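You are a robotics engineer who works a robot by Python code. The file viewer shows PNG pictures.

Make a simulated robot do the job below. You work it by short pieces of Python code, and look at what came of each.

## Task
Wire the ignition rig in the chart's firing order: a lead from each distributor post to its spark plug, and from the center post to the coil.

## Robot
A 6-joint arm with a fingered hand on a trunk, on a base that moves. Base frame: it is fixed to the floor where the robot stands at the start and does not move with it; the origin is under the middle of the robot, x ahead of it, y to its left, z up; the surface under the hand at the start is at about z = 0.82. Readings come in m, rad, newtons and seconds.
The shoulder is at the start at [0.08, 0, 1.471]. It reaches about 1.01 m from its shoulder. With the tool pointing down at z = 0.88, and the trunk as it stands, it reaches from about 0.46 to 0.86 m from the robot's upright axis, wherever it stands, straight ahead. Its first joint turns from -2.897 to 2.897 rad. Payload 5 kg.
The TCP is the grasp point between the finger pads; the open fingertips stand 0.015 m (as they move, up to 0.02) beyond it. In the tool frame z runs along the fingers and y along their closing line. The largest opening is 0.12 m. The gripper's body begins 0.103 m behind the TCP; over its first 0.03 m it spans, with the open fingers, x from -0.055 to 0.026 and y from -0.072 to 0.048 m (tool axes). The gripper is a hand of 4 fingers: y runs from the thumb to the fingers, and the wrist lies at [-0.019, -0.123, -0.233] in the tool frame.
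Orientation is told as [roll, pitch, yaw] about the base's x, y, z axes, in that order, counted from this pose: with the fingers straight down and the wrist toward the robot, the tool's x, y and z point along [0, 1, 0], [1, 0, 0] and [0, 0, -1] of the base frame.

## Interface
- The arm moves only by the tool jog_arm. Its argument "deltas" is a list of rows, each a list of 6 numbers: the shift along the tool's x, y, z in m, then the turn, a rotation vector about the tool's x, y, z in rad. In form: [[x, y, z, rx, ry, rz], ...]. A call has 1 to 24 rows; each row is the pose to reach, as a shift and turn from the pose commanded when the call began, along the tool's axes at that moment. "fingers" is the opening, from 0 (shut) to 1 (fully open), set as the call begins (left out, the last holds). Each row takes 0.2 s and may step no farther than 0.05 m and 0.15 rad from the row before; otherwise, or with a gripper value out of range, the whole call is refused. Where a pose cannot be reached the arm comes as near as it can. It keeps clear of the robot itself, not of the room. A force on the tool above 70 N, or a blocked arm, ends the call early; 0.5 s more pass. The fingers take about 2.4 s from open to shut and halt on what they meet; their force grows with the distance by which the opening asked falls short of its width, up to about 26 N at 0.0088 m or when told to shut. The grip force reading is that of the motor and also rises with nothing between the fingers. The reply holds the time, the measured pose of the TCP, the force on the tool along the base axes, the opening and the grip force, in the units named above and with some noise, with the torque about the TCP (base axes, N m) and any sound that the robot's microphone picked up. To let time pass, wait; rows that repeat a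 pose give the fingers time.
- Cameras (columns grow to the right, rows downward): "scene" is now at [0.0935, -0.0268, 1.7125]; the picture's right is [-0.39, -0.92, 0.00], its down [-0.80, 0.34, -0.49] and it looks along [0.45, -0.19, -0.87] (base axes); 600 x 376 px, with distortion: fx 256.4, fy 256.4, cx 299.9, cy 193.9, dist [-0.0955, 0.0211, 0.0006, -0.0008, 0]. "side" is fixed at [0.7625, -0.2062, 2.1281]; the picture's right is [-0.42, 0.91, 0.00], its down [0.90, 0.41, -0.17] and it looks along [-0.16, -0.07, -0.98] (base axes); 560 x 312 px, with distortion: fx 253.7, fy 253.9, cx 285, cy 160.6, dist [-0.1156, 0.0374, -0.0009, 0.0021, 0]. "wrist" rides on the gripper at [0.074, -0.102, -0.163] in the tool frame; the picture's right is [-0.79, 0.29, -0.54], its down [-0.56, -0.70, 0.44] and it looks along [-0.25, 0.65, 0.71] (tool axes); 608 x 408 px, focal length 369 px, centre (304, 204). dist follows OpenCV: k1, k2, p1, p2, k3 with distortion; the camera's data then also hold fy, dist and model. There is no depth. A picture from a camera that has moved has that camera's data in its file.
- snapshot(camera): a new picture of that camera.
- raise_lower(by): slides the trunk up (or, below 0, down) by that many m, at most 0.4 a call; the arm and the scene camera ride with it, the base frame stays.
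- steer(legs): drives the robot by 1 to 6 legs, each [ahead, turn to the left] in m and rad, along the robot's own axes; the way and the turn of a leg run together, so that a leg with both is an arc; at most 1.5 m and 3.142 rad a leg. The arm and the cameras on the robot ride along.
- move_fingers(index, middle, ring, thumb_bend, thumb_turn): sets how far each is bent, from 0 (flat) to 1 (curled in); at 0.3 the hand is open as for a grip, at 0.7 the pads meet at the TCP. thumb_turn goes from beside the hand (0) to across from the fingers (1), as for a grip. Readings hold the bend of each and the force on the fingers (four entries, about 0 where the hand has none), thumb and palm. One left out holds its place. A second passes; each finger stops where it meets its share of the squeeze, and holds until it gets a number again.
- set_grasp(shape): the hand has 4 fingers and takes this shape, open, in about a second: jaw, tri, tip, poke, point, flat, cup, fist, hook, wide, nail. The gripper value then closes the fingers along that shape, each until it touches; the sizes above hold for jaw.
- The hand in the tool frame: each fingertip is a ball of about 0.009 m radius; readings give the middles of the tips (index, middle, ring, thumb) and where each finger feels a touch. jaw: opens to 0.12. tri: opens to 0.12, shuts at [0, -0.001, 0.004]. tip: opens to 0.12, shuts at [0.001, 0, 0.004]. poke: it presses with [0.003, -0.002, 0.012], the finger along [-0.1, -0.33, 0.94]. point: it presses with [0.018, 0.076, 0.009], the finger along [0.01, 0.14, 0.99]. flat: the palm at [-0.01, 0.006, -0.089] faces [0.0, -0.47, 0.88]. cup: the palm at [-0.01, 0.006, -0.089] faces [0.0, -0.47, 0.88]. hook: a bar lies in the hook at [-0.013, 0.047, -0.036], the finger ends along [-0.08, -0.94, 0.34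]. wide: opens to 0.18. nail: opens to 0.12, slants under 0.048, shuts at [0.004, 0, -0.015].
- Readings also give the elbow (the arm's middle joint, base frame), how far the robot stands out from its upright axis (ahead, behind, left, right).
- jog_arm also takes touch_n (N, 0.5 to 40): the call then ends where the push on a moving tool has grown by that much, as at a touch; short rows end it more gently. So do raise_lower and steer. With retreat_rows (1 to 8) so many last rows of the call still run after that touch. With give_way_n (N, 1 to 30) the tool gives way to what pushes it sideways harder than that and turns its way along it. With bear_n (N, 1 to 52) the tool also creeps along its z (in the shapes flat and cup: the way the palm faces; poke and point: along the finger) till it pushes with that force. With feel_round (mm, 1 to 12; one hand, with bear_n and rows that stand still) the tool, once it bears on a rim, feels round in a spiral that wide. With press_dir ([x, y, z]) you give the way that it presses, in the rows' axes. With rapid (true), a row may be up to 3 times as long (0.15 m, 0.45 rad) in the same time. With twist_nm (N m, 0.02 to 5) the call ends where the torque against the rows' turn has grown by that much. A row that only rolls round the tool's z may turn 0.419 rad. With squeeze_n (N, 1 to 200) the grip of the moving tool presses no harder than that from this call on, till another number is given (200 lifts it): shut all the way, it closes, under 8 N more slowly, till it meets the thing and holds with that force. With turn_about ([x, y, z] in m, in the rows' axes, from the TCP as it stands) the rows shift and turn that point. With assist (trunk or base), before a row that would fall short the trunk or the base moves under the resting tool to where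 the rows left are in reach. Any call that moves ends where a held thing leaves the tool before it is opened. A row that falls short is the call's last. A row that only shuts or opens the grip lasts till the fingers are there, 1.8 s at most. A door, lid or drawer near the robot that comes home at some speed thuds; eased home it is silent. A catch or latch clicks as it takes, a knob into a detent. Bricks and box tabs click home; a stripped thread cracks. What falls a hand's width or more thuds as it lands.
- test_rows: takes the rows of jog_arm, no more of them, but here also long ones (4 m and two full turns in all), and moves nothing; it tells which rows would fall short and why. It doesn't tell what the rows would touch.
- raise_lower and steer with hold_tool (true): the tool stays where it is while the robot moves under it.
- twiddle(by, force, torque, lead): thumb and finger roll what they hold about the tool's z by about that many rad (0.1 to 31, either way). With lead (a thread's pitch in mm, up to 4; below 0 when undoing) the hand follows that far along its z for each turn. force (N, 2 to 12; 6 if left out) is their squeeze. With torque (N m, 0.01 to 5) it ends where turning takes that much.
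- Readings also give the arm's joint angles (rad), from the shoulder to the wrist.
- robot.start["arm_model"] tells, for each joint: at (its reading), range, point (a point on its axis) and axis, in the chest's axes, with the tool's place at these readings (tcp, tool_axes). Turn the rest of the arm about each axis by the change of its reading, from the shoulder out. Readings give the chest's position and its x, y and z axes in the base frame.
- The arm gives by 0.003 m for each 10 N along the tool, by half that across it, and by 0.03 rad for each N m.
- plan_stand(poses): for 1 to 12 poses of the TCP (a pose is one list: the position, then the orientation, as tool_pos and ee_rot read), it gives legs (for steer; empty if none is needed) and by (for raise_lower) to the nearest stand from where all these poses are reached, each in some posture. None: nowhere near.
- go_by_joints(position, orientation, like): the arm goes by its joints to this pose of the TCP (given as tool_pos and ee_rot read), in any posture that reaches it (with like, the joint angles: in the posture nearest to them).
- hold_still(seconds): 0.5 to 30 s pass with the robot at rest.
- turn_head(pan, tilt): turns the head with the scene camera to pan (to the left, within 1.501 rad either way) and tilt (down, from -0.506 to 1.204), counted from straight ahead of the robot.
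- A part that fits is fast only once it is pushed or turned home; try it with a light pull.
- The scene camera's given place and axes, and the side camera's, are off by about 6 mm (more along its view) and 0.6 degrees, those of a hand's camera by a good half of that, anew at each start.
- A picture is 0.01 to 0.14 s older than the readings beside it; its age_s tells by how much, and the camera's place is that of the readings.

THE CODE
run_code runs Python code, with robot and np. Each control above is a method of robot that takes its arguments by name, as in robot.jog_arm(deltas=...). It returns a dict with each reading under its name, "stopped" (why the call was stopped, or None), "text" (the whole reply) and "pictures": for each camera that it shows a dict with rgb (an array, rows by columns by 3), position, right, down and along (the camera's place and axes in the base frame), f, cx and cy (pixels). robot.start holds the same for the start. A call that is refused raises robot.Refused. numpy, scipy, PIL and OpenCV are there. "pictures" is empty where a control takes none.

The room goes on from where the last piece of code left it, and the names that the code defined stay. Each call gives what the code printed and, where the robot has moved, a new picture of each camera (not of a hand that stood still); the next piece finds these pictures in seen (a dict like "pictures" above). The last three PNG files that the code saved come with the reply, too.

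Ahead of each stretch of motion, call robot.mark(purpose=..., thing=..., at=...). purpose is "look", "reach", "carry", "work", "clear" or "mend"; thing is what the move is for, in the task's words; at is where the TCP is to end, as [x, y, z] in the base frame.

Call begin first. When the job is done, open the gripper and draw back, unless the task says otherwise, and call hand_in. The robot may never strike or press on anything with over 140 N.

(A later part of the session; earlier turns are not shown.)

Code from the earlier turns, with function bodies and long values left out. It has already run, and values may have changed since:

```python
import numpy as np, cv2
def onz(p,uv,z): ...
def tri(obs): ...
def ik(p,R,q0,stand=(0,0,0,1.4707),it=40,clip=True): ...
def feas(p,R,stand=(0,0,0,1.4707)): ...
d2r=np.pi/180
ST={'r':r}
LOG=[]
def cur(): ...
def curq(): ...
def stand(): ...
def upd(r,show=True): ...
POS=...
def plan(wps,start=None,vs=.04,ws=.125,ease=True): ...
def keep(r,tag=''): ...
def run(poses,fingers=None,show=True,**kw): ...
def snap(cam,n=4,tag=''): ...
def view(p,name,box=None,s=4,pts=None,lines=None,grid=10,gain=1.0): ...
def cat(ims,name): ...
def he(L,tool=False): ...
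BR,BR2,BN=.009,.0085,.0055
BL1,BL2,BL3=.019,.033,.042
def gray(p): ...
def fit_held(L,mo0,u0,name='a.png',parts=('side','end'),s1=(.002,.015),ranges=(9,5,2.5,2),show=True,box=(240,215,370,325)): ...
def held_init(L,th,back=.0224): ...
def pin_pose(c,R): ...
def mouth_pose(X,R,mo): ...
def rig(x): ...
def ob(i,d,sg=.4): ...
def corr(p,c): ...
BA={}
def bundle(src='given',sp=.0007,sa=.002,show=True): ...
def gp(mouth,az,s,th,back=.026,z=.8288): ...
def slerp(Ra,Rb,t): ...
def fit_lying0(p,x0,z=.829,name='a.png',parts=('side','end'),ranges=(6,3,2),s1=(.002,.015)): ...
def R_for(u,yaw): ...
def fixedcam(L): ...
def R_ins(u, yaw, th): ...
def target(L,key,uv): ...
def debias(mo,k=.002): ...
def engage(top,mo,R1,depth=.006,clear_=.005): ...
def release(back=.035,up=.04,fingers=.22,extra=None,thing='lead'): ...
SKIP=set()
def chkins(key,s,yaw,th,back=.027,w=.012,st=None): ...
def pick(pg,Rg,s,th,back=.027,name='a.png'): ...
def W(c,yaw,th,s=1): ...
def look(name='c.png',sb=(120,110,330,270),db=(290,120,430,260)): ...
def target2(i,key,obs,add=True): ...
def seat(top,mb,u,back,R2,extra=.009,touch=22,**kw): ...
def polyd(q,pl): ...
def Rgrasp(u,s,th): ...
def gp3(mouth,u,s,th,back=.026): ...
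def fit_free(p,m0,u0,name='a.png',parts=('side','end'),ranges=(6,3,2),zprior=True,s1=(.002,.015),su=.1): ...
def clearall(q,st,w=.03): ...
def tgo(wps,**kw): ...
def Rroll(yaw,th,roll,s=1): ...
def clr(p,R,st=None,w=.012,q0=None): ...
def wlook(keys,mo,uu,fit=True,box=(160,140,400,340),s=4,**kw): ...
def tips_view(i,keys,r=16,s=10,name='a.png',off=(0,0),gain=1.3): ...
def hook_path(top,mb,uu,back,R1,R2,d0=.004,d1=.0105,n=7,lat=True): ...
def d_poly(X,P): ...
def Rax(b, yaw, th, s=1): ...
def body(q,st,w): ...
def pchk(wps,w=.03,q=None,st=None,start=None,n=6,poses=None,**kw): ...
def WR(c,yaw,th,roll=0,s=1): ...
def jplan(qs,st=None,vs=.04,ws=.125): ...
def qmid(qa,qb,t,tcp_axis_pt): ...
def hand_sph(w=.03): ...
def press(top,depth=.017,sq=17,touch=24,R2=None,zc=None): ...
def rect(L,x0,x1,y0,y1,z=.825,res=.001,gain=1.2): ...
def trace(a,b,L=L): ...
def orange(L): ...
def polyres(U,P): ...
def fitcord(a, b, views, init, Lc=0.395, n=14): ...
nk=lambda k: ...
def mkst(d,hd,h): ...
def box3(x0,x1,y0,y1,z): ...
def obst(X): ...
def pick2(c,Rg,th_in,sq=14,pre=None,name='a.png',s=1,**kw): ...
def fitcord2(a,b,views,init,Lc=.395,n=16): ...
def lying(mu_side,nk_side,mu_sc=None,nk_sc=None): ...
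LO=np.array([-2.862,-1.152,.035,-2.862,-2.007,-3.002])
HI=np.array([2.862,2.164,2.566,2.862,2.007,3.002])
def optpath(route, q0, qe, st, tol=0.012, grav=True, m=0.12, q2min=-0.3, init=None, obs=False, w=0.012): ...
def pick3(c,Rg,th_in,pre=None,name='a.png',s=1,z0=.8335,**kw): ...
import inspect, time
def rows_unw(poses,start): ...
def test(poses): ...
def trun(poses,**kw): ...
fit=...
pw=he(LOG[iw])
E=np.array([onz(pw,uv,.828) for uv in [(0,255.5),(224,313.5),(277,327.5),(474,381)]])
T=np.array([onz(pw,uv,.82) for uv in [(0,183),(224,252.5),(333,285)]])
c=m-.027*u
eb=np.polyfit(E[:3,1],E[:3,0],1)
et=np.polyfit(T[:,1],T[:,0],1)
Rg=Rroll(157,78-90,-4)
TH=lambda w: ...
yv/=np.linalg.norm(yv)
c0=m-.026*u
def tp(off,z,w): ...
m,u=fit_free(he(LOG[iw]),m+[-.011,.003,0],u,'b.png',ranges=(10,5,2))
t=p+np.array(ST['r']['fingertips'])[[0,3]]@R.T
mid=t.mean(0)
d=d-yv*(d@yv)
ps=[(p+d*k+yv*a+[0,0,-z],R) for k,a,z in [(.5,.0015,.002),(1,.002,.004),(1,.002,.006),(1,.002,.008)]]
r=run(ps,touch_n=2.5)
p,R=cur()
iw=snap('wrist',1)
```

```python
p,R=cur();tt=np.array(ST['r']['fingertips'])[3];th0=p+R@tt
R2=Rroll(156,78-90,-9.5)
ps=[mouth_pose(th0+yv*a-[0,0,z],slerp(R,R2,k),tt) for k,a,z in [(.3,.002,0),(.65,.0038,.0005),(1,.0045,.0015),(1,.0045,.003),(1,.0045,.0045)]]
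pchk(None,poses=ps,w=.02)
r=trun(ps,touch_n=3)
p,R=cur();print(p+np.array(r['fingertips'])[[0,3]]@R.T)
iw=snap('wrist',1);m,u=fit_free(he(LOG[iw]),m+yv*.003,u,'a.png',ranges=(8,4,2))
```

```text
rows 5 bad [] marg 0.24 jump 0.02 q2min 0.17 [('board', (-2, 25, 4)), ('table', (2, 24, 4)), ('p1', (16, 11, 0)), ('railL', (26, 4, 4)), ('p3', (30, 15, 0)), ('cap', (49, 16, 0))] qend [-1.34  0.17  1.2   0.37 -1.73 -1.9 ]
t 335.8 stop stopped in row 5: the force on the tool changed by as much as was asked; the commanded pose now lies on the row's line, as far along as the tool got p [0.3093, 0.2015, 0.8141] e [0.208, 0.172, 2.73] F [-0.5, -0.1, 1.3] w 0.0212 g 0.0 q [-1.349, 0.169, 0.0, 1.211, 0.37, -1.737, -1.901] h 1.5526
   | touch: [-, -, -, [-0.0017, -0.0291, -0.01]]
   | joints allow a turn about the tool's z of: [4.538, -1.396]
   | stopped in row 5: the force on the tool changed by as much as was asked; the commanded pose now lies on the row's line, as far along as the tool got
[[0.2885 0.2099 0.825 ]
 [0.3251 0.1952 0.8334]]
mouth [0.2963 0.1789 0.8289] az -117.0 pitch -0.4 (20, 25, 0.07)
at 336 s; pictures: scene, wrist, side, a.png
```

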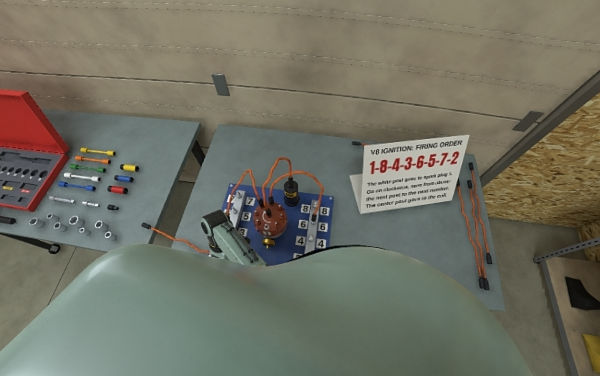

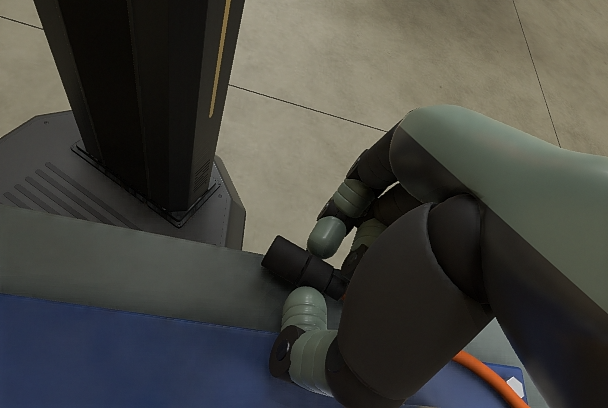

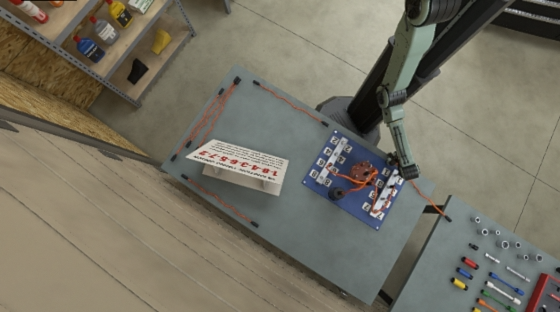

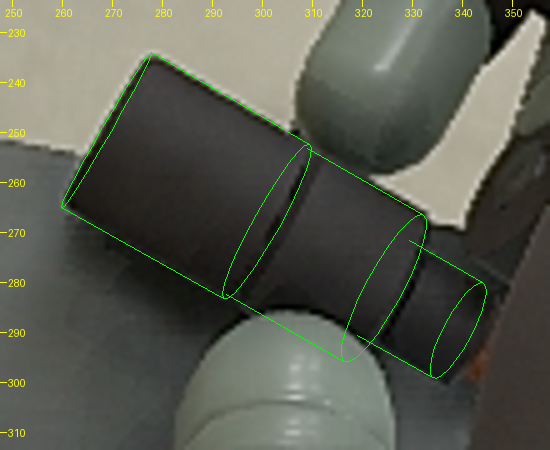

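```python
r=upd(robot.jog_arm(deltas=[[0]*6]*3,fingers=0,squeeze_n=10))
p,R=cur()
if r['gripper_width']>.007:
    r=run([(p+[0,0,z],R) for z in (.004,.010,.016)],fingers=0,squeeze_n=14)
i=snap('wrist',1);mo,uu,im=fit_held(LOG[i],*held_init(LOG[i],78*d2r,.026),'a.png',ranges=(10,5,2.5,2))
```

```text
t 337.5 stop None p [0.3083, 0.2021, 0.813] e [0.209, 0.168, 2.727] F [-5.3, 1.8, -0.5] w 0.0139 g 10.3 q [-1.351, 0.169, 0.0, 1.21, 0.372, -1.735, -1.901] h 1.5523
   | mean force: [-3.11, 0.93, 0.58]
   | touch: [[0.0024, 0.0102, -0.01], -, -, [0.0028, -0.007, -0.0178]]
   | joints allow a turn about the tool's z of: [4.538, -1.396]
t 338.6 stop None p [0.3103, 0.2019, 0.8296] e [0.208, 0.169, 2.723] F [-0.2, -0.3, -1.3] w 0.0108 g 5.8 q [-1.349, 0.159, 0.0, 1.274, 0.375, -1.784, -1.881] h 1.5517
   | touch: [[0.005, 0.0082, -0.0142], -, -, [0.0025, -0.0088, -0.0176]]
   | joints allow a turn about the tool's z of: [4.538, -1.396]
held mouth [ 0.0282 -0.0004 -0.0101] u [0.9747 0.0164 0.2231] th 77.1 uy 0.9 back 0.0249 off [ 0.0001  0.0008 -0.0004] (25, 25, 0.14)
at 339 s; pictures: scene, wrist, side, a.png
```

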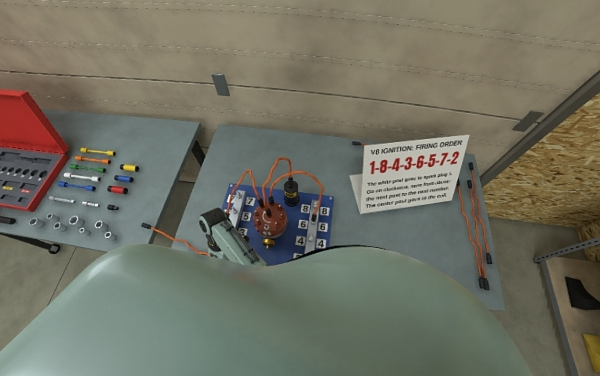

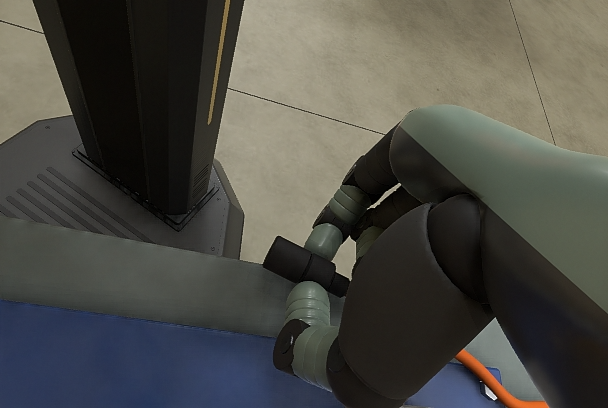

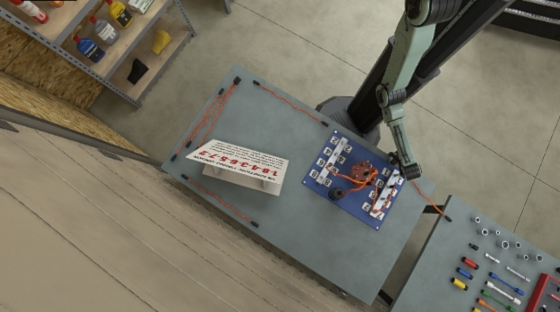

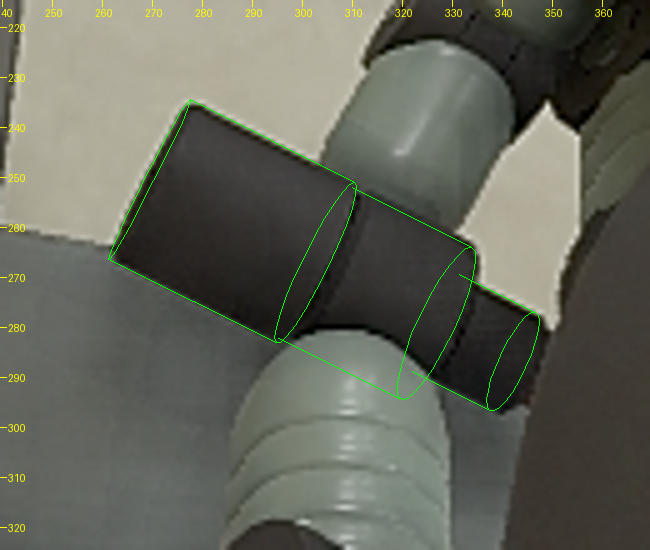

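```python
P=BA['he']['P'];top=P['d5']+[0,0,.0025];print(top,POS['d5'])
SKIP.add('d5')
for yaw in (132,138,143,149,155):
    for th in (58,66,74):
        R1=Rroll(yaw,th,0)
        a=clr(*mouth_pose(top+[0,0,.013],R1,mo));b=clr(*mouth_pose(top-[0,0,.016],R1,mo))
        print(yaw,th,a,b)
SKIP.discard('d5')
```

```text
[0.5104 0.0386 0.9849] [np.float64(0.5103709051436021), np.float64(0.038625047146747596), np.float64(0.9849191968164044)]
132 58 ([('dc', (-1, 0)), ('cB', (2, 0)), ('d6', (11, 24))], 0.25, 0.02) ([('dc', (-5, 0)), ('cB', (1, 23)), ('d6', (7, 24))], 0.21, 0.02)
132 66 ([('dc', (2, 0)), ('cB', (4, 0)), ('d6', (14, 24))], 0.15, -0.01) ([('dc', (-2, 0)), ('cB', (4, 23)), ('d6', (10, 24))], 0.06, -0.0)
132 74 ([('dc', (5, 0)), ('cB', (7, 0)), ('d6', (17, 24))], 0.27, -0.02) ([('dc', (1, 0)), ('d2', (4, 1)), ('cB', (8, 23))], 0.29, -0.01)
138 58 ([('dc', (1, 23)), ('cB', (4, 0)), ('d6', (12, 24))], 0.16, 0.07) ([('dc', (-2, 0)), ('cB', (2, 23)), ('d6', (8, 24))], 0.16, 0.07)
138 66 ([('dc', (5, 23)), ('cB', (7, 0)), ('d6', (15, 24))], 0.11, 0.05) ([('dc', (1, 0)), ('cB', (7, 23)), ('d2', (9, 1))], 0.02, 0.06)
138 74 ([('dc', (9, 0)), ('cB', (10, 0)), ('d6', (18, 24))], 0.18, 0.04) ([('d2', (4, 1)), ('dc', (5, 0)), ('d7', (11, 0))], 0.2, 0.05)
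143 58 ([('dc', (2, 23)), ('cB', (7, 0)), ('d6', (13, 24))], 0.09, 0.12) ([('dc', (-1, 22)), ('cB', (4, 23)), ('d6', (9, 24))], 0.12, 0.12)
143 66 ([('dc', (8, 23)), ('cB', (10, 0)), ('d6', (16, 24))], 0.07, 0.1) ([('dc', (4, 22)), ('d2', (9, 1)), ('cB', (9, 23))], 0.13, 0.11)
143 74 ([('dc', (12, 0)), ('cB', (14, 0)), ('d6', (19, 24))], 0.11, 0.09) ([('d2', (4, 1)), ('dc', (8, 0)), ('d7', (9, 0))], 0.13, 0.1)
149 58 ([('dc', (5, 23)), ('cB', (8, 22)), ('cC', (13, 13))], 0.02, 0.17) ([('dc', (-1, 22)), ('cC', (1, 14)), ('cB', (6, 22))], 0.05, 0.17)
149 66 ([('dc', (11, 23)), ('cB', (13, 22)), ('d6', (17, 24))], 0.02, 0.15) ([('cC', (4, 14)), ('dc', (7, 22)), ('d7', (9, 0))], 0.06, 0.16)
149 74 ([('dc', (16, 0)), ('cB', (17, 0)), ('cC', (19, 14))], 0.02, 0.15) ([('d7', (6, 0)), ('d2', (6, 1)), ('cC', (6, 14))], 0.05, 0.17)
155 58 None None
155 66 None None
155 74 None None
at 339 s; pictures: none, as the robot has not moved
```

```python
st=stand();q0=curq();R1=Rroll(143,67,0)
pe=mouth_pose(top+[0,0,.013],R1,mo)
for s in ([-1.0,.1,1.8,1.5,-1.9,-1.5],[-1.2,.1,1.9,1.2,-1.7,-2.]):
    qe,e=ik(*pe,s,st);print(qe,e)
print(LO,HI,feas(*pe,st))
route=[[.312,.198,.90],[.322,.185,.98],[.345,.15,1.06],[.395,.085,1.095],[.46,.035,1.075]]
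Q=optpath(route,q0,qe,st,tol=.012,m=.06,obs=True)
poses=jplan(Q,vs=.03,ws=.09);pchk(None,poses=poses,w=.012);print(test(poses))
```

```text
[-0.3117  0.0966  1.5246  1.2525 -1.9007 -2.9478] 3.261116594570794e-07
[-0.3117  0.0966  1.5246  1.2525 -1.9007 -2.9478] 1.8280329475322972e-08
[-2.862 -1.152  0.035 -2.862 -2.007 -3.002] [2.862 2.164 2.566 2.862 2.007 3.002] [-0.3117  0.0966  1.5247  1.2525 -1.9007 -2.9478]
[-1.17  0.03  1.57  0.61 -1.81 -1.75] [0.312 0.198 0.9  ] g [-0.06  0.01  1.  ] yaw 139
[-0.97 -0.08  1.85  0.85 -1.84 -1.69] [0.322 0.185 0.98 ] g [ 0.11 -0.17  0.98] yaw 129
[-0.72 -0.13  2.05  1.09 -1.91 -1.73] [0.345 0.15  1.06 ] g [ 0.31 -0.32  0.89] yaw 126
[-0.42 -0.13  2.09  1.24 -1.94 -1.95] [0.395 0.085 1.095] g [ 0.55 -0.32  0.77] yaw 125
[-0.28 -0.04  1.89  1.27 -1.93 -2.38] [0.46  0.035 1.075] g [ 0.77 -0.2   0.6 ] yaw 130
rows 24 bad [] marg 0.05 jump 0.13 q2min -0.13 [('dc', (8, 23, 23)), ('cB', (11, 0, 23)), ('d6', (16, 24, 23)), ('cC', (19, 24, 23)), ('table', (20, 24, 0)), ('board', (20, 25, 0))] qend [-0.31  0.1   1.52  1.25 -1.9  -2.95]
every row is in reach
at 339 s; pictures: scene, wrist, side
```

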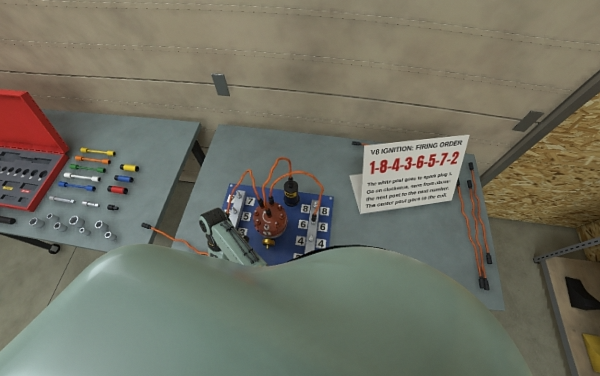

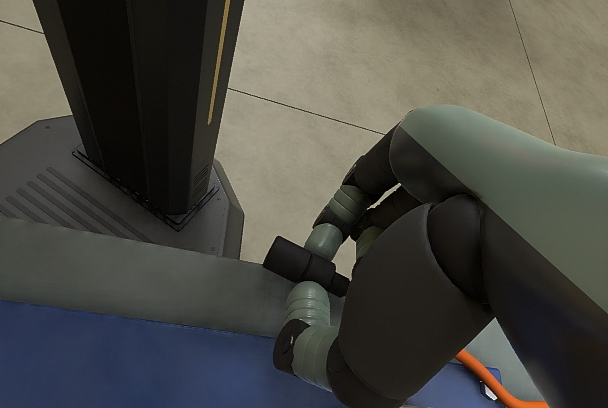

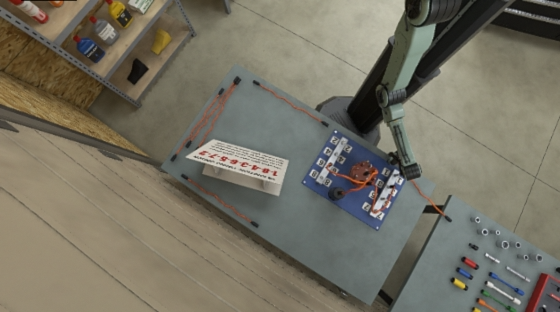

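```python
robot.mark(purpose='carry',thing='lead 5 to its distributor post',at=pe[0].round(3).tolist())
r=run(poses[:16],fingers=.03,squeeze_n=13)
i=snap('wrist',1);mo,uu,im=fit_held(LOG[i],mo,uu,'a.png')
i1,i2=look('c.png',sb=(120,110,340,290),db=(300,110,460,260))
```

```text
t 342.3 stop None p [0.416, 0.0809, 1.0884] e [-0.699, -0.306, 2.194] F [-0.4, 0.4, -0.8] w 0.0089 g 5.3 q [-0.37, -0.113, 0.0, 2.065, 1.257, -1.946, -2.04] h 1.5517
   | touch: [[0.0035, 0.0058, -0.0148], -, -, [0.0028, -0.0105, -0.0131]]
   | joints allow a turn about the tool's z of: [0.524, -0.175]
held mouth [ 0.0272 -0.0017 -0.0105] u [ 0.9898  0.0328 -0.1388] th 98.0 uy 1.9 back 0.0216 off [ 0.0013 -0.0009  0.0087] (9, 25, 0.17)
at 342 s; pictures: scene, wrist, side, a.png, c.png
```

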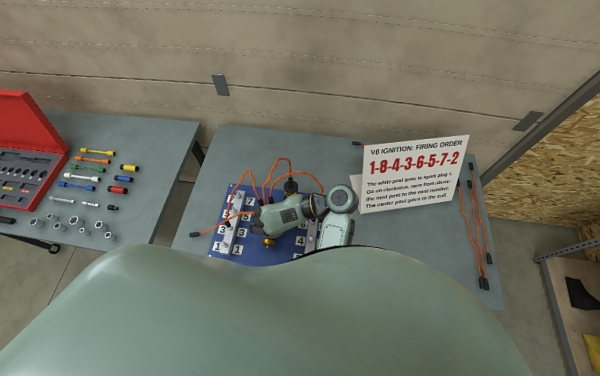

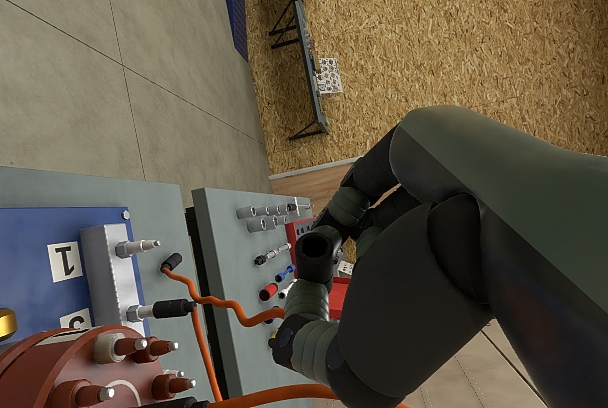

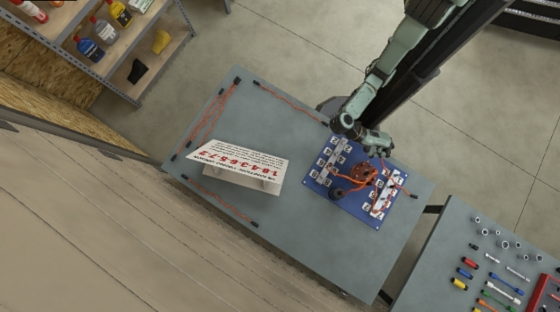

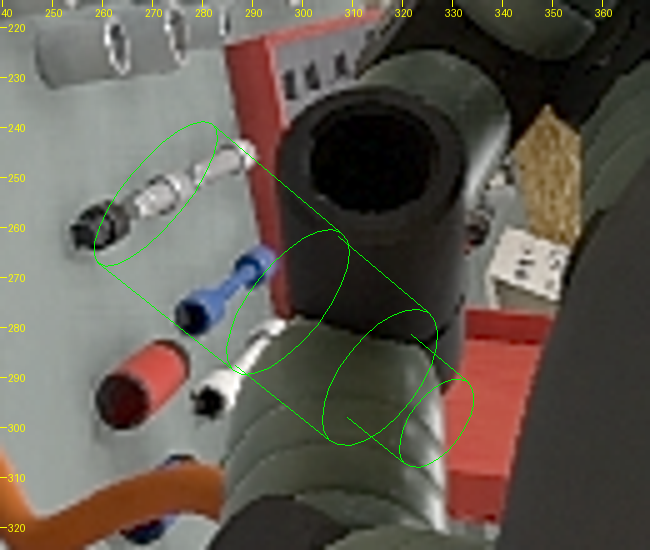

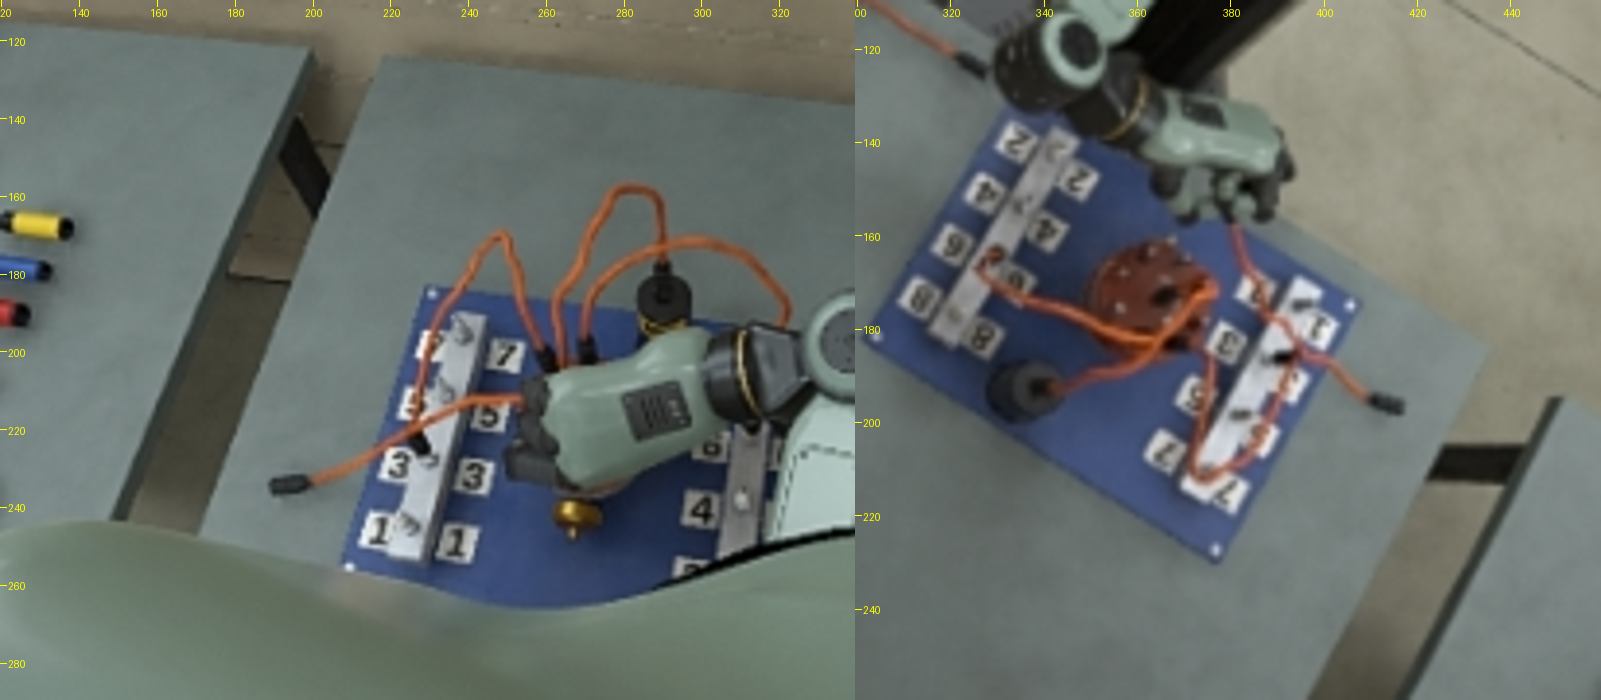

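```python
mo,uu,im=fit_held(LOG[i],*held_init(LOG[i],146*d2r,.024),'a.png',ranges=(10,5,2.5,2))
p,R=cur();print('boot world',R@uu)
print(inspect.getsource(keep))
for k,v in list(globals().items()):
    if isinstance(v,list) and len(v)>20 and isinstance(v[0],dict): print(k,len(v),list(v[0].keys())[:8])
```

```text
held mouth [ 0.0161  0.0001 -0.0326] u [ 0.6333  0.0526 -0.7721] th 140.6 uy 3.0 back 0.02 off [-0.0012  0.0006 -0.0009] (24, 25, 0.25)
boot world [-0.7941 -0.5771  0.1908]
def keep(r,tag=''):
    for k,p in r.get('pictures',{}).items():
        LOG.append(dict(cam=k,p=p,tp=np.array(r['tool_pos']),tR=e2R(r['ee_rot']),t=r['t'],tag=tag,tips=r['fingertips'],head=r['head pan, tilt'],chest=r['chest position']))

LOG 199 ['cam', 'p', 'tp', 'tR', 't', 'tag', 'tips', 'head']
at 342 s; pictures: a.png
```

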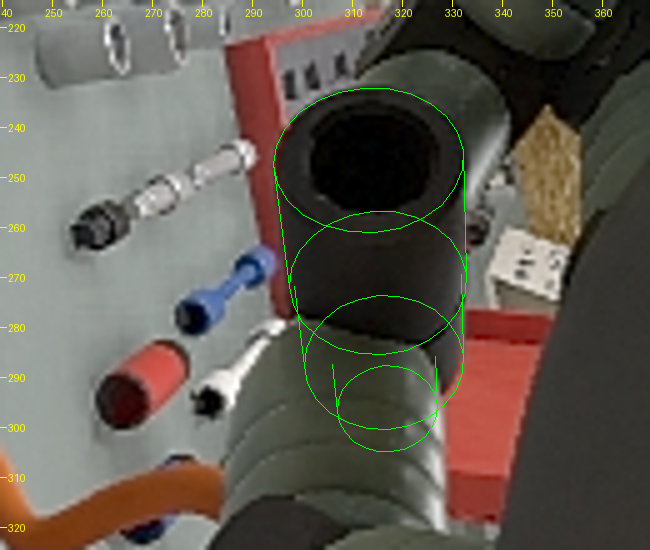

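```python
for sq in (9,13):
    r=upd(robot.jog_arm(deltas=[[0]*6],fingers=0,squeeze_n=sq))
    print(r['finger forces'],r['fingertips'][0],r['fingertips'][3])
    if r['grasp_force']<7.5: break
print(r['text'])
```

```text
t 343.0 stop None p [0.4162, 0.0826, 1.0888] e [-0.696, -0.302, 2.193] F [-0.1, 0.3, -0.5] w 0.0082 g 4.2 q [-0.372, -0.113, 0.0, 2.066, 1.255, -1.946, -2.039] h 1.5517
   | mean force: [-0.27, -0.2, -0.06]
   | touch: [[0.005, 0.007, -0.0152], -, -, [0.0034, -0.0106, -0.014]]
   | joints allow a turn about the tool's z of: [0.524, -0.175]
[3.6, 0.0, 0.0, 0.0, 3.9, 0.0] [0.0051, 0.0119, -0.0148] [0.0041, -0.0149, -0.0177]
t: 343.0
tool_pos: [0.4162, 0.0826, 1.0888]
ee_rot: [-0.696, -0.302, 2.193]
wrist_force: [-0.1, 0.3, -0.5]
mean force: [-0.27, -0.2, -0.06]
ft_torque: [0.01, -0.02, 0.04]
gripper_width: 0.0082
grasp_force: 4.2
shape: nail
bend: [0.74, 1.0, 1.0, 0.48, 1.0]
finger forces: [3.6, 0.0, 0.0, 0.0, 3.9, 0.0]
fingertips: [[0.0051, 0.0119, -0.0148], [-0.0109, -0.0036, -0.0683], [-0.033, -0.0064, -0.0759], [0.0041, -0.0149, -0.0177]]
touch: [[0.005, 0.007, -0.0152], -, -, [0.0034, -0.0106, -0.014]]
joint angles: [-0.372, -0.113, 0.0, 2.066, 1.255, -1.946, -2.039]
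elbow: [0.0894, -0.0601, 1.1428]
joints allow a turn about the tool's z of: [0.524, -0.175]
trunk travel left (down, up): [-0.831, 0.009]
robot x, y, heading: [0.0284, -0.0193, -0.605]
stands out: [0.446, 0.296, 0.338, 0.338]
chest position: [0.0281, -0.0186, 1.5517]
chest axes: [[0.824, -0.5665, 0.0001], [0.5665, 0.824, -0.0001], [-0.0001, 0.0001, 1.0]]
head pan, tilt: [0.62, 1.079]
at 343 s; pictures: scene, wrist, side
```

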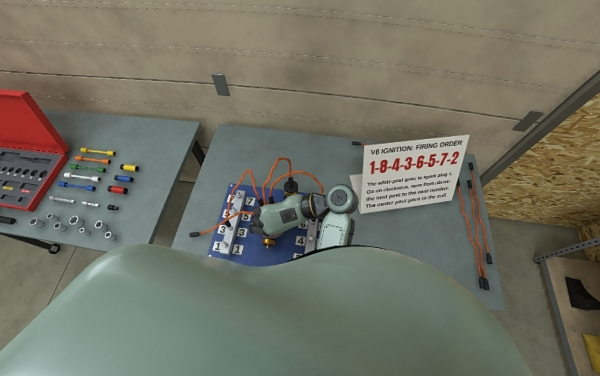

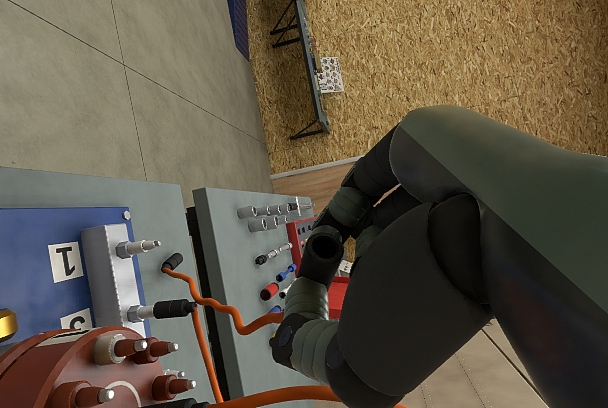

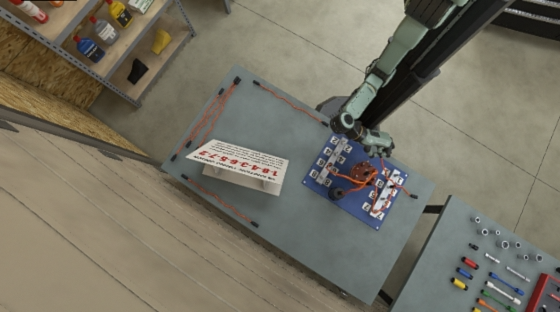

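```python
i0=i;i=snap('wrist',3)
a=view(LOG[i0]['p'],None,(265,205,365,315),7,gain=1.7);b=view(LOG[i]['p'],None,(265,205,365,315),7,gain=1.7);cat([a,b],'b.png')
print(LOG[i0]['tips'],LOG[i]['tips'])
for L in LOG[-60:]:
    if L['cam']=='wrist':
        t=np.array(L['tips']);print(L['t'],t[0],t[3],round(np.linalg.norm(t[0]-t[3]),4))
```

```text
[[0.0051, 0.0119, -0.0148], [-0.011, -0.0035, -0.0691], [-0.0326, -0.0046, -0.0779], [0.0041, -0.0149, -0.0177]] [[0.0051, 0.0119, -0.0148], [-0.0109, -0.0036, -0.0683], [-0.033, -0.0064, -0.0759], [0.0041, -0.0149, -0.0177]]
234.2 [ 0.0035  0.0276 -0.0149] [ 0.0031 -0.0275 -0.0167] 0.0551
236.4 [ 0.0029  0.0256 -0.0151] [ 0.0032 -0.027  -0.0175] 0.0527
239.9 [ 0.0054  0.0133 -0.0151] [ 0.0026 -0.0192 -0.017 ] 0.0327
243.2 [ 0.0048  0.0117 -0.015 ] [ 0.0014 -0.0186 -0.0167] 0.0305
247.0 [ 0.0047  0.0116 -0.0138] [ 0.0018 -0.0169 -0.0163] 0.0288
249.1 [ 0.0047  0.0116 -0.0138] [ 0.0018 -0.0169 -0.0163] 0.0288
251.9 [ 0.0047  0.0116 -0.0138] [ 0.0009 -0.0176 -0.0172] 0.0296
253.4 [ 0.0059  0.0129 -0.0137] [ 0.0005 -0.0157 -0.0186] 0.0295
255.8 [ 0.0037  0.024  -0.0136] [ 0.0033 -0.0237 -0.0168] 0.0478
261.2 [ 0.0026  0.0263 -0.0144] [ 0.0029 -0.0265 -0.0177] 0.0529
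265.1 [ 0.0052  0.0131 -0.0153] [ 0.0027 -0.018  -0.0171] 0.0313
265.9 [ 0.0051  0.0115 -0.0151] [ 0.0018 -0.0185 -0.0177] 0.0303
270.1 [ 0.0053  0.0116 -0.0136] [ 0.0032 -0.0184 -0.0171] 0.0303
304.1 [ 0.0034  0.026  -0.0151] [ 0.0032 -0.0277 -0.017 ] 0.0537
309.5 [ 0.0057  0.0121 -0.0135] [ 0.0022 -0.0201 -0.0169] 0.0326
309.5 [ 0.0057  0.0121 -0.0135] [ 0.0022 -0.0201 -0.0169] 0.0326
312.7 [ 0.0057  0.0121 -0.0135] [ 0.0034 -0.0186 -0.0161] 0.0309
326.6 [ 0.006   0.0063 -0.0137] [ 0.0025 -0.01   -0.0162] 0.0169
330.5 [ 0.0037  0.0218 -0.0136] [ 0.003  -0.0223 -0.0165] 0.0442
333.1 [ 0.0036  0.0202 -0.0141] [ 0.0032 -0.0213 -0.0169] 0.0416
334.1 [ 0.0036  0.0202 -0.0141] [ 0.0027 -0.0202 -0.0174] 0.0405
335.8 [ 0.0036  0.0202 -0.0141] [ 0.0028 -0.0201 -0.0159] 0.0403
338.6 [ 0.0051  0.0136 -0.0132] [ 0.0025 -0.0168 -0.0174] 0.0308
342.3 [ 0.0051  0.0119 -0.0148] [ 0.0041 -0.0149 -0.0177] 0.027
343.0 [ 0.0051  0.0119 -0.0148] [ 0.0041 -0.0149 -0.0177] 0.027
at 344 s; pictures: b.png
```

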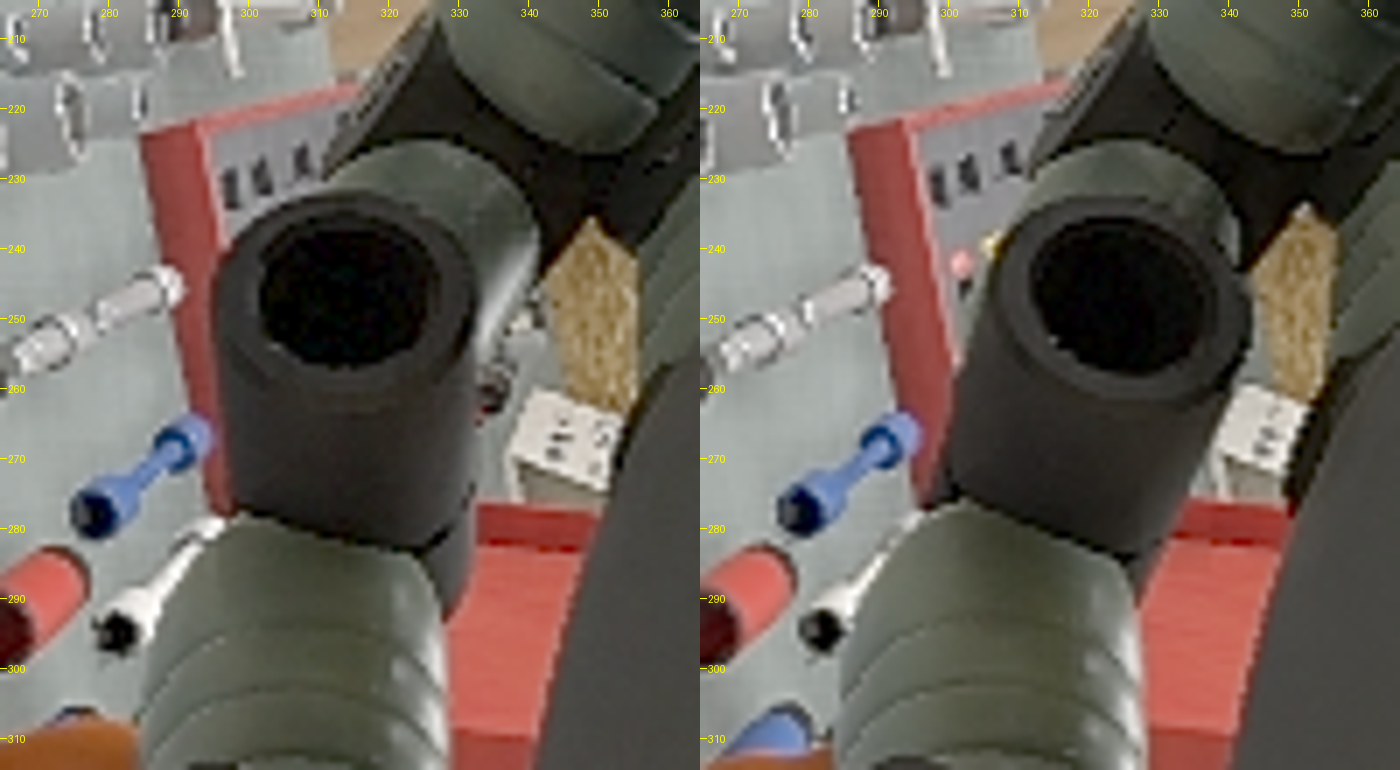

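```python
i1=snap('scene',4);i2=snap('side',4);S=fixedcam(LOG[i1]);D=fixedcam(LOG[i2])
a=view(LOG[i1]['p'],None,(180,195,290,265),9);b=view(LOG[i2]['p'],None,(370,150,430,215),9);cat([a,b],'a.png')
mo,uu,im=fit_held(LOG[i],*held_init(LOG[i],155*d2r,.02),'b.png',ranges=(10,5,2.5,2))
print(tri([(S,(188.5,235.2)),(D,(416.8,196.6))]),tri([(S,(199,233.2)),(D,(409.5,195))]))
pw=he(LOG[i]);print('brass',tri([(S,(268,243)),(pw,(3,325))]))
```

```text
held mouth [ 0.0115 -0.0011 -0.0355] u [ 0.421   0.0065 -0.907 ] th 155.1 uy 0.4 back 0.0204 off [-0.0017  0.0002 -0.0008] (21, 25, 0.23)
(array([0.4469, 0.4083, 0.8316]), [0.0015783973575001467, 0.0015783973575000817]) (array([0.4557, 0.3672, 0.8332]), [0.0007344125224130022, 0.0007344125224128255])
brass (array([0.4083, 0.0832, 0.8881]), [0.004727070450741353, 0.004727070450741396])
at 344 s; pictures: a.png, b.png
```

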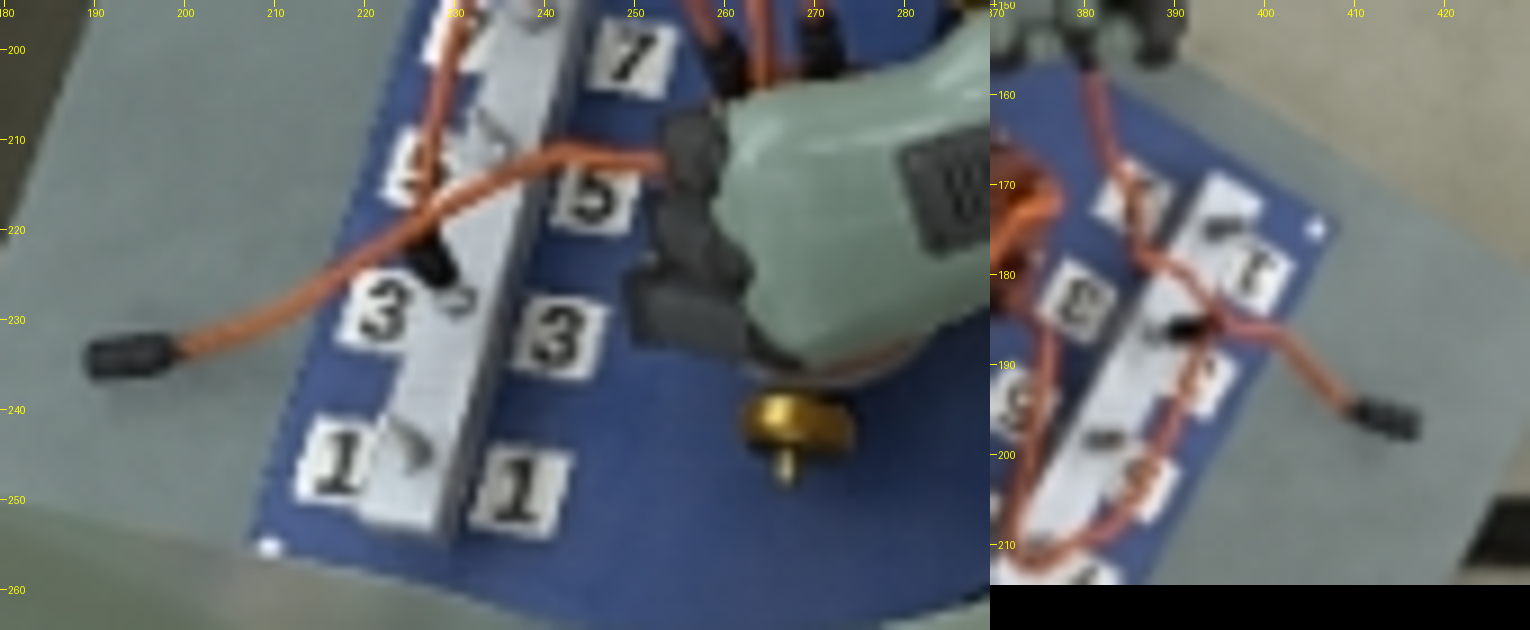

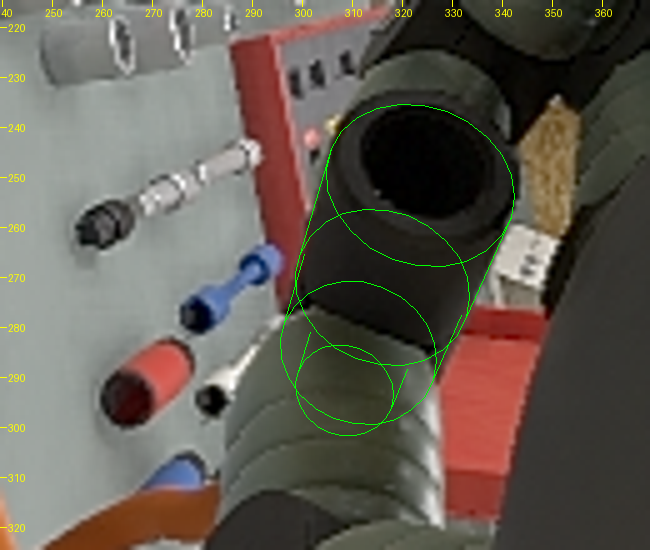

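```python
_obstB=obst
def obst(X):
    o=_obstB(X);o['brass']=d_poly(X,np.array([[.385,.088,.888],[.42,.083,.888]]))-.022;return o
st=stand();q0=curq()
for yaw in (140,150,160):
    for th in (0,15,30):
        pr=WR([.345,-.008,.852],yaw,th);q,e=ik(*pr,q0,st);print(yaw,th,q.round(2),round(e,4),clr(*pr,w=.026))
```

```text
140 0 [-0.59 -0.04  1.5   0.43 -1.96 -2.39] 0.0 ([('railR', (6, 3)), ('board', (13, 24)), ('p2', (15, 21))], 0.05, -0.04)
140 15 [-0.46 -0.12  1.58  0.55 -1.9  -2.61] 0.0 ([('railR', (2, 21)), ('p2', (4, 4)), ('board', (13, 24))], 0.11, -0.12)
140 30 [-0.3  -0.17  1.58  0.68 -1.86 -2.87] 0.0 ([('p2', (-7, 4)), ('railR', (-2, 21)), ('board', (13, 24))], 0.13, -0.17)
150 0 [-0.65 -0.01  1.48  0.37 -2.   -2.51] 0.0 ([('board', (13, 24)), ('railR', (13, 3)), ('cap', (13, 11))], 0.0, -0.01)
150 15 [-0.51 -0.08  1.54  0.49 -1.96 -2.73] 0.0 ([('railR', (8, 21)), ('p2', (12, 4)), ('board', (13, 24))], 0.05, -0.08)
150 30 [-0.35 -0.12  1.53  0.62 -1.94 -2.98] 0.0 ([('p2', (-2, 5)), ('railR', (2, 21)), ('board', (13, 24))], 0.02, -0.12)
160 0 [-0.7   0.    1.46  0.3  -2.01 -2.64] 0.0134 None
160 15 [-0.56 -0.05  1.51  0.43 -2.01 -2.85] 0.002 None
160 30 [-0.4  -0.07  1.49  0.56 -2.01 -3.  ] 0.0259 None
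at 344 s; pictures: none, as the robot has not moved
```

```python
qe,e=ik(*WR([.345,.002,.853],144,10,2),q0,st);print(qe.round(2),e)
Q=optpath([[.375,.055,1.03],[.352,.02,.94]],q0,qe,st,tol=.01,m=.05,obs=True,grav=False,q2min=-.22)
poses=jplan(Q,vs=.028,ws=.09);pchk(None,poses=poses,w=.014);t=test(poses);print(t)
if 'every row' in t:
    robot.mark(purpose='mend',thing='lead 5: lay the stiff end down',at=poses[-1][0].round(3).tolist())
    r=run(poses)
    i=snap('wrist',1);view(LOG[i]['p'],'a.png',None,1.6,grid=40)
    i1,i2=look('c.png',sb=(160,160,340,290),db=(320,110,450,230))
```

```text
[-0.54 -0.06  1.52  0.51 -1.95 -2.56] 6.641082621839871e-08
[-0.38 -0.19  2.04  1.05 -1.96 -2.17] [0.375 0.055 1.03 ] g [ 0.53 -0.19  0.83] yaw 125
[-0.41 -0.19  1.86  0.78 -1.96 -2.34] [0.352 0.02  0.94 ] g [ 0.36 -0.08  0.93] yaw 128
rows 12 bad [] marg 0.05 jump 0.09 q2min -0.19 [('board', (15, 24, 11)), ('railR', (16, 21, 11)), ('p2', (18, 21, 9)), ('table', (23, 24, 11)), ('brass', (24, 22, 10)), ('cap', (28, 11, 11))] qend [-0.54 -0.06  1.52  0.51 -1.95 -2.56]
every row is in reach
t 346.4 stop None p [0.3462, 0.0095, 0.8359] e [-0.176, -0.032, 2.509] F [-0.1, -0.3, -0.6] w 0.0059 g 4.8 q [-0.545, -0.068, 0.0, 1.524, 0.513, -1.937, -2.557] h 1.5517
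   | touch: [[0.0034, 0.0076, -0.0142], -, -, [0.0039, -0.0092, -0.0176]]
   | joints allow a turn about the tool's z of: [1.047, -0.349]
at 348 s; pictures: scene, wrist, side, a.png, c.png
```

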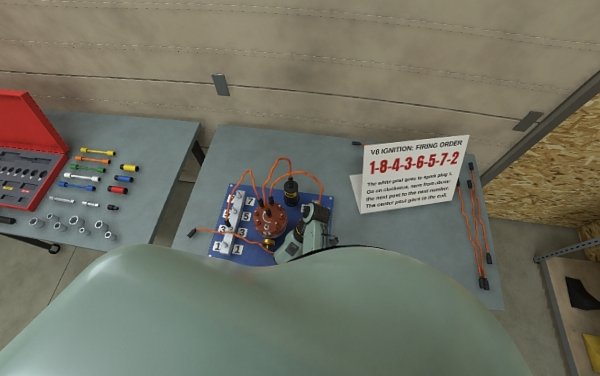

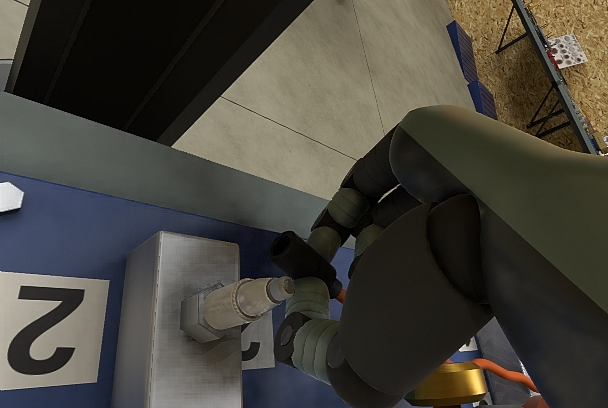

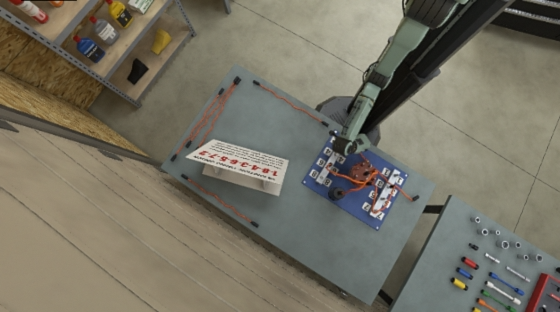

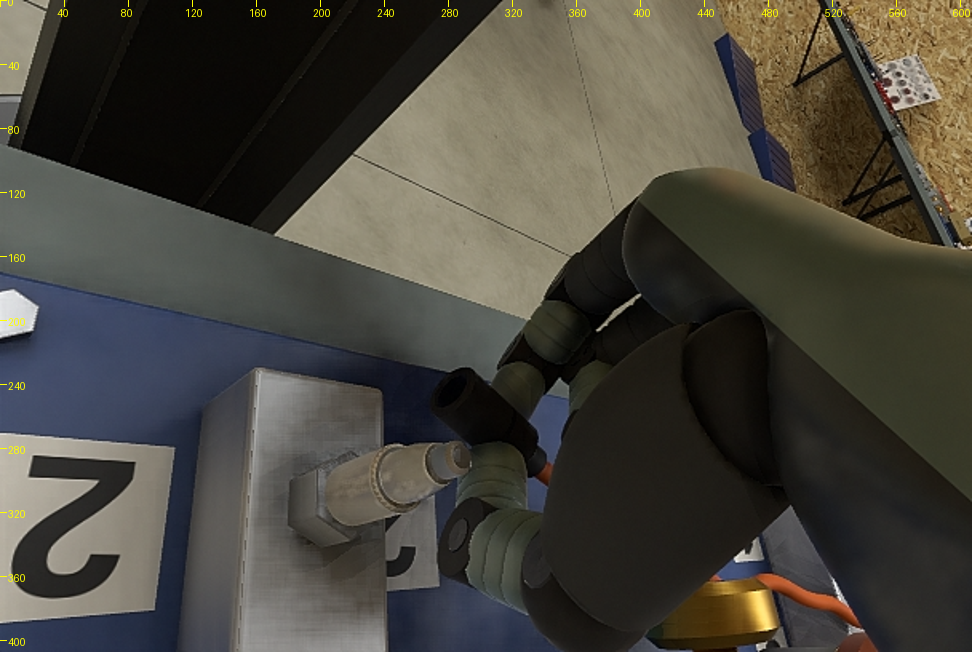

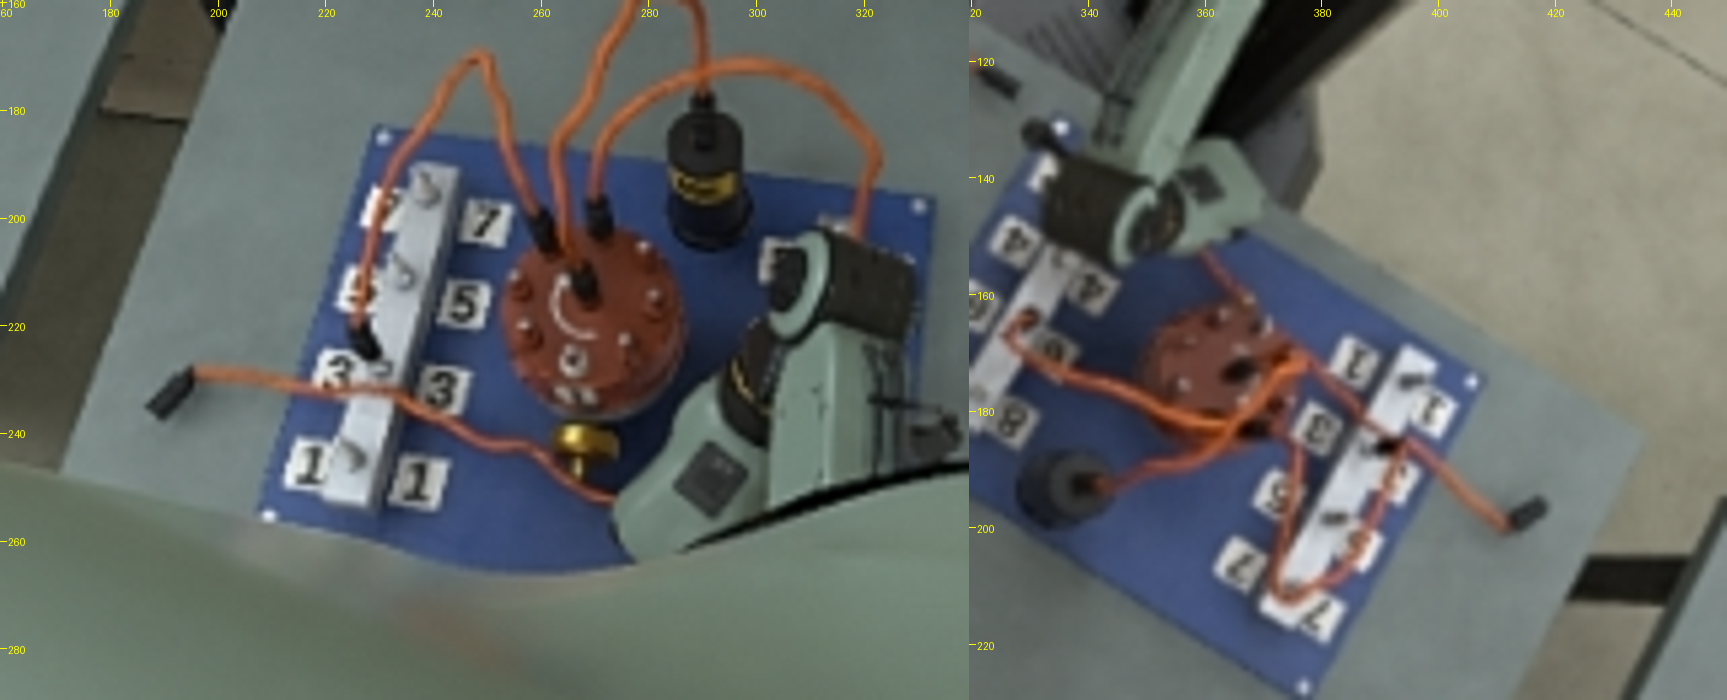

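```python
S=fixedcam(LOG[i1]);D=fixedcam(LOG[i2])
m,u=lying((417.5,195.8),(411.7,200.2),(187.5,236.3),(194.7,229.2));az=np.arctan2(u[1],u[0])/d2r
c=m-.027*u
for th in (66,75,85): print(th,clr(*WR(np.r_[c[:2],.83],az-90,th-90),w=.034))
q0=curq();pre=WR(np.r_[c[:2],.87],az-90,-20)
qe,e=ik(*pre,[-1.2,.3,1.0,.2,-1.0,-.5],st);print(qe.round(2),e)
Q=optpath([[.338,.01,.91],[.335,.07,1.0],[.36,.22,1.03],[.42,.35,.97]],q0,qe,st,tol=.012,m=.05,obs=True,grav=False,q2min=-.22,w=.034)
poses=jplan(Q);pchk(None,poses=poses,w=.034);print(test(poses))
```

```text
[0.4421 0.4122 0.829 ] az 145 len 0.039
66 ([('p3', (-9, 15)), ('table', (0, 24)), ('cA', (12, 14))], 0.69, 0.42)
75 ([('table', (0, 24)), ('p3', (6, 15)), ('board', (30, 21))], 0.84, 0.35)
85 ([('table', (-1, 24)), ('p3', (30, 15)), ('board', (32, 21))], 0.94, 0.31)
[-1.28  0.32  1.03  0.61 -0.86 -0.46] 9.667313504108921e-06
[-0.25 -0.17  1.66  0.85 -1.82 -1.39] [0.337 0.01  0.911] g [-0.37 -0.18  0.91] yaw 70
[-0.44 -0.17  1.88  0.95 -1.9  -0.94] [0.335 0.07  1.   ] g [-0.52 -0.14  0.84] yaw 67
[-1.01  0.07  1.82  0.81 -1.83 -0.84] [0.36 0.22 1.03] g [-0.36 -0.05  0.93] yaw 92
[-1.2   0.27  1.39  0.7  -1.42 -0.71] [0.42 0.35 0.97] g [-0.35 -0.01  0.94] yaw 81
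rows 28 bad [] marg 0.08 jump 0.18 q2min -0.17 [('railR', (-20, 3, 3)), ('p2', (-19, 4, 3)), ('cap', (9, 22, 12)), ('board', (11, 24, 1)), ('cB', (14, 15, 17)), ('table', (19, 24, 1))] qend [-1.28  0.32  1.03  0.61 -0.86 -0.46]
every row is in reach
at 350 s; pictures: scene, wrist, side
```

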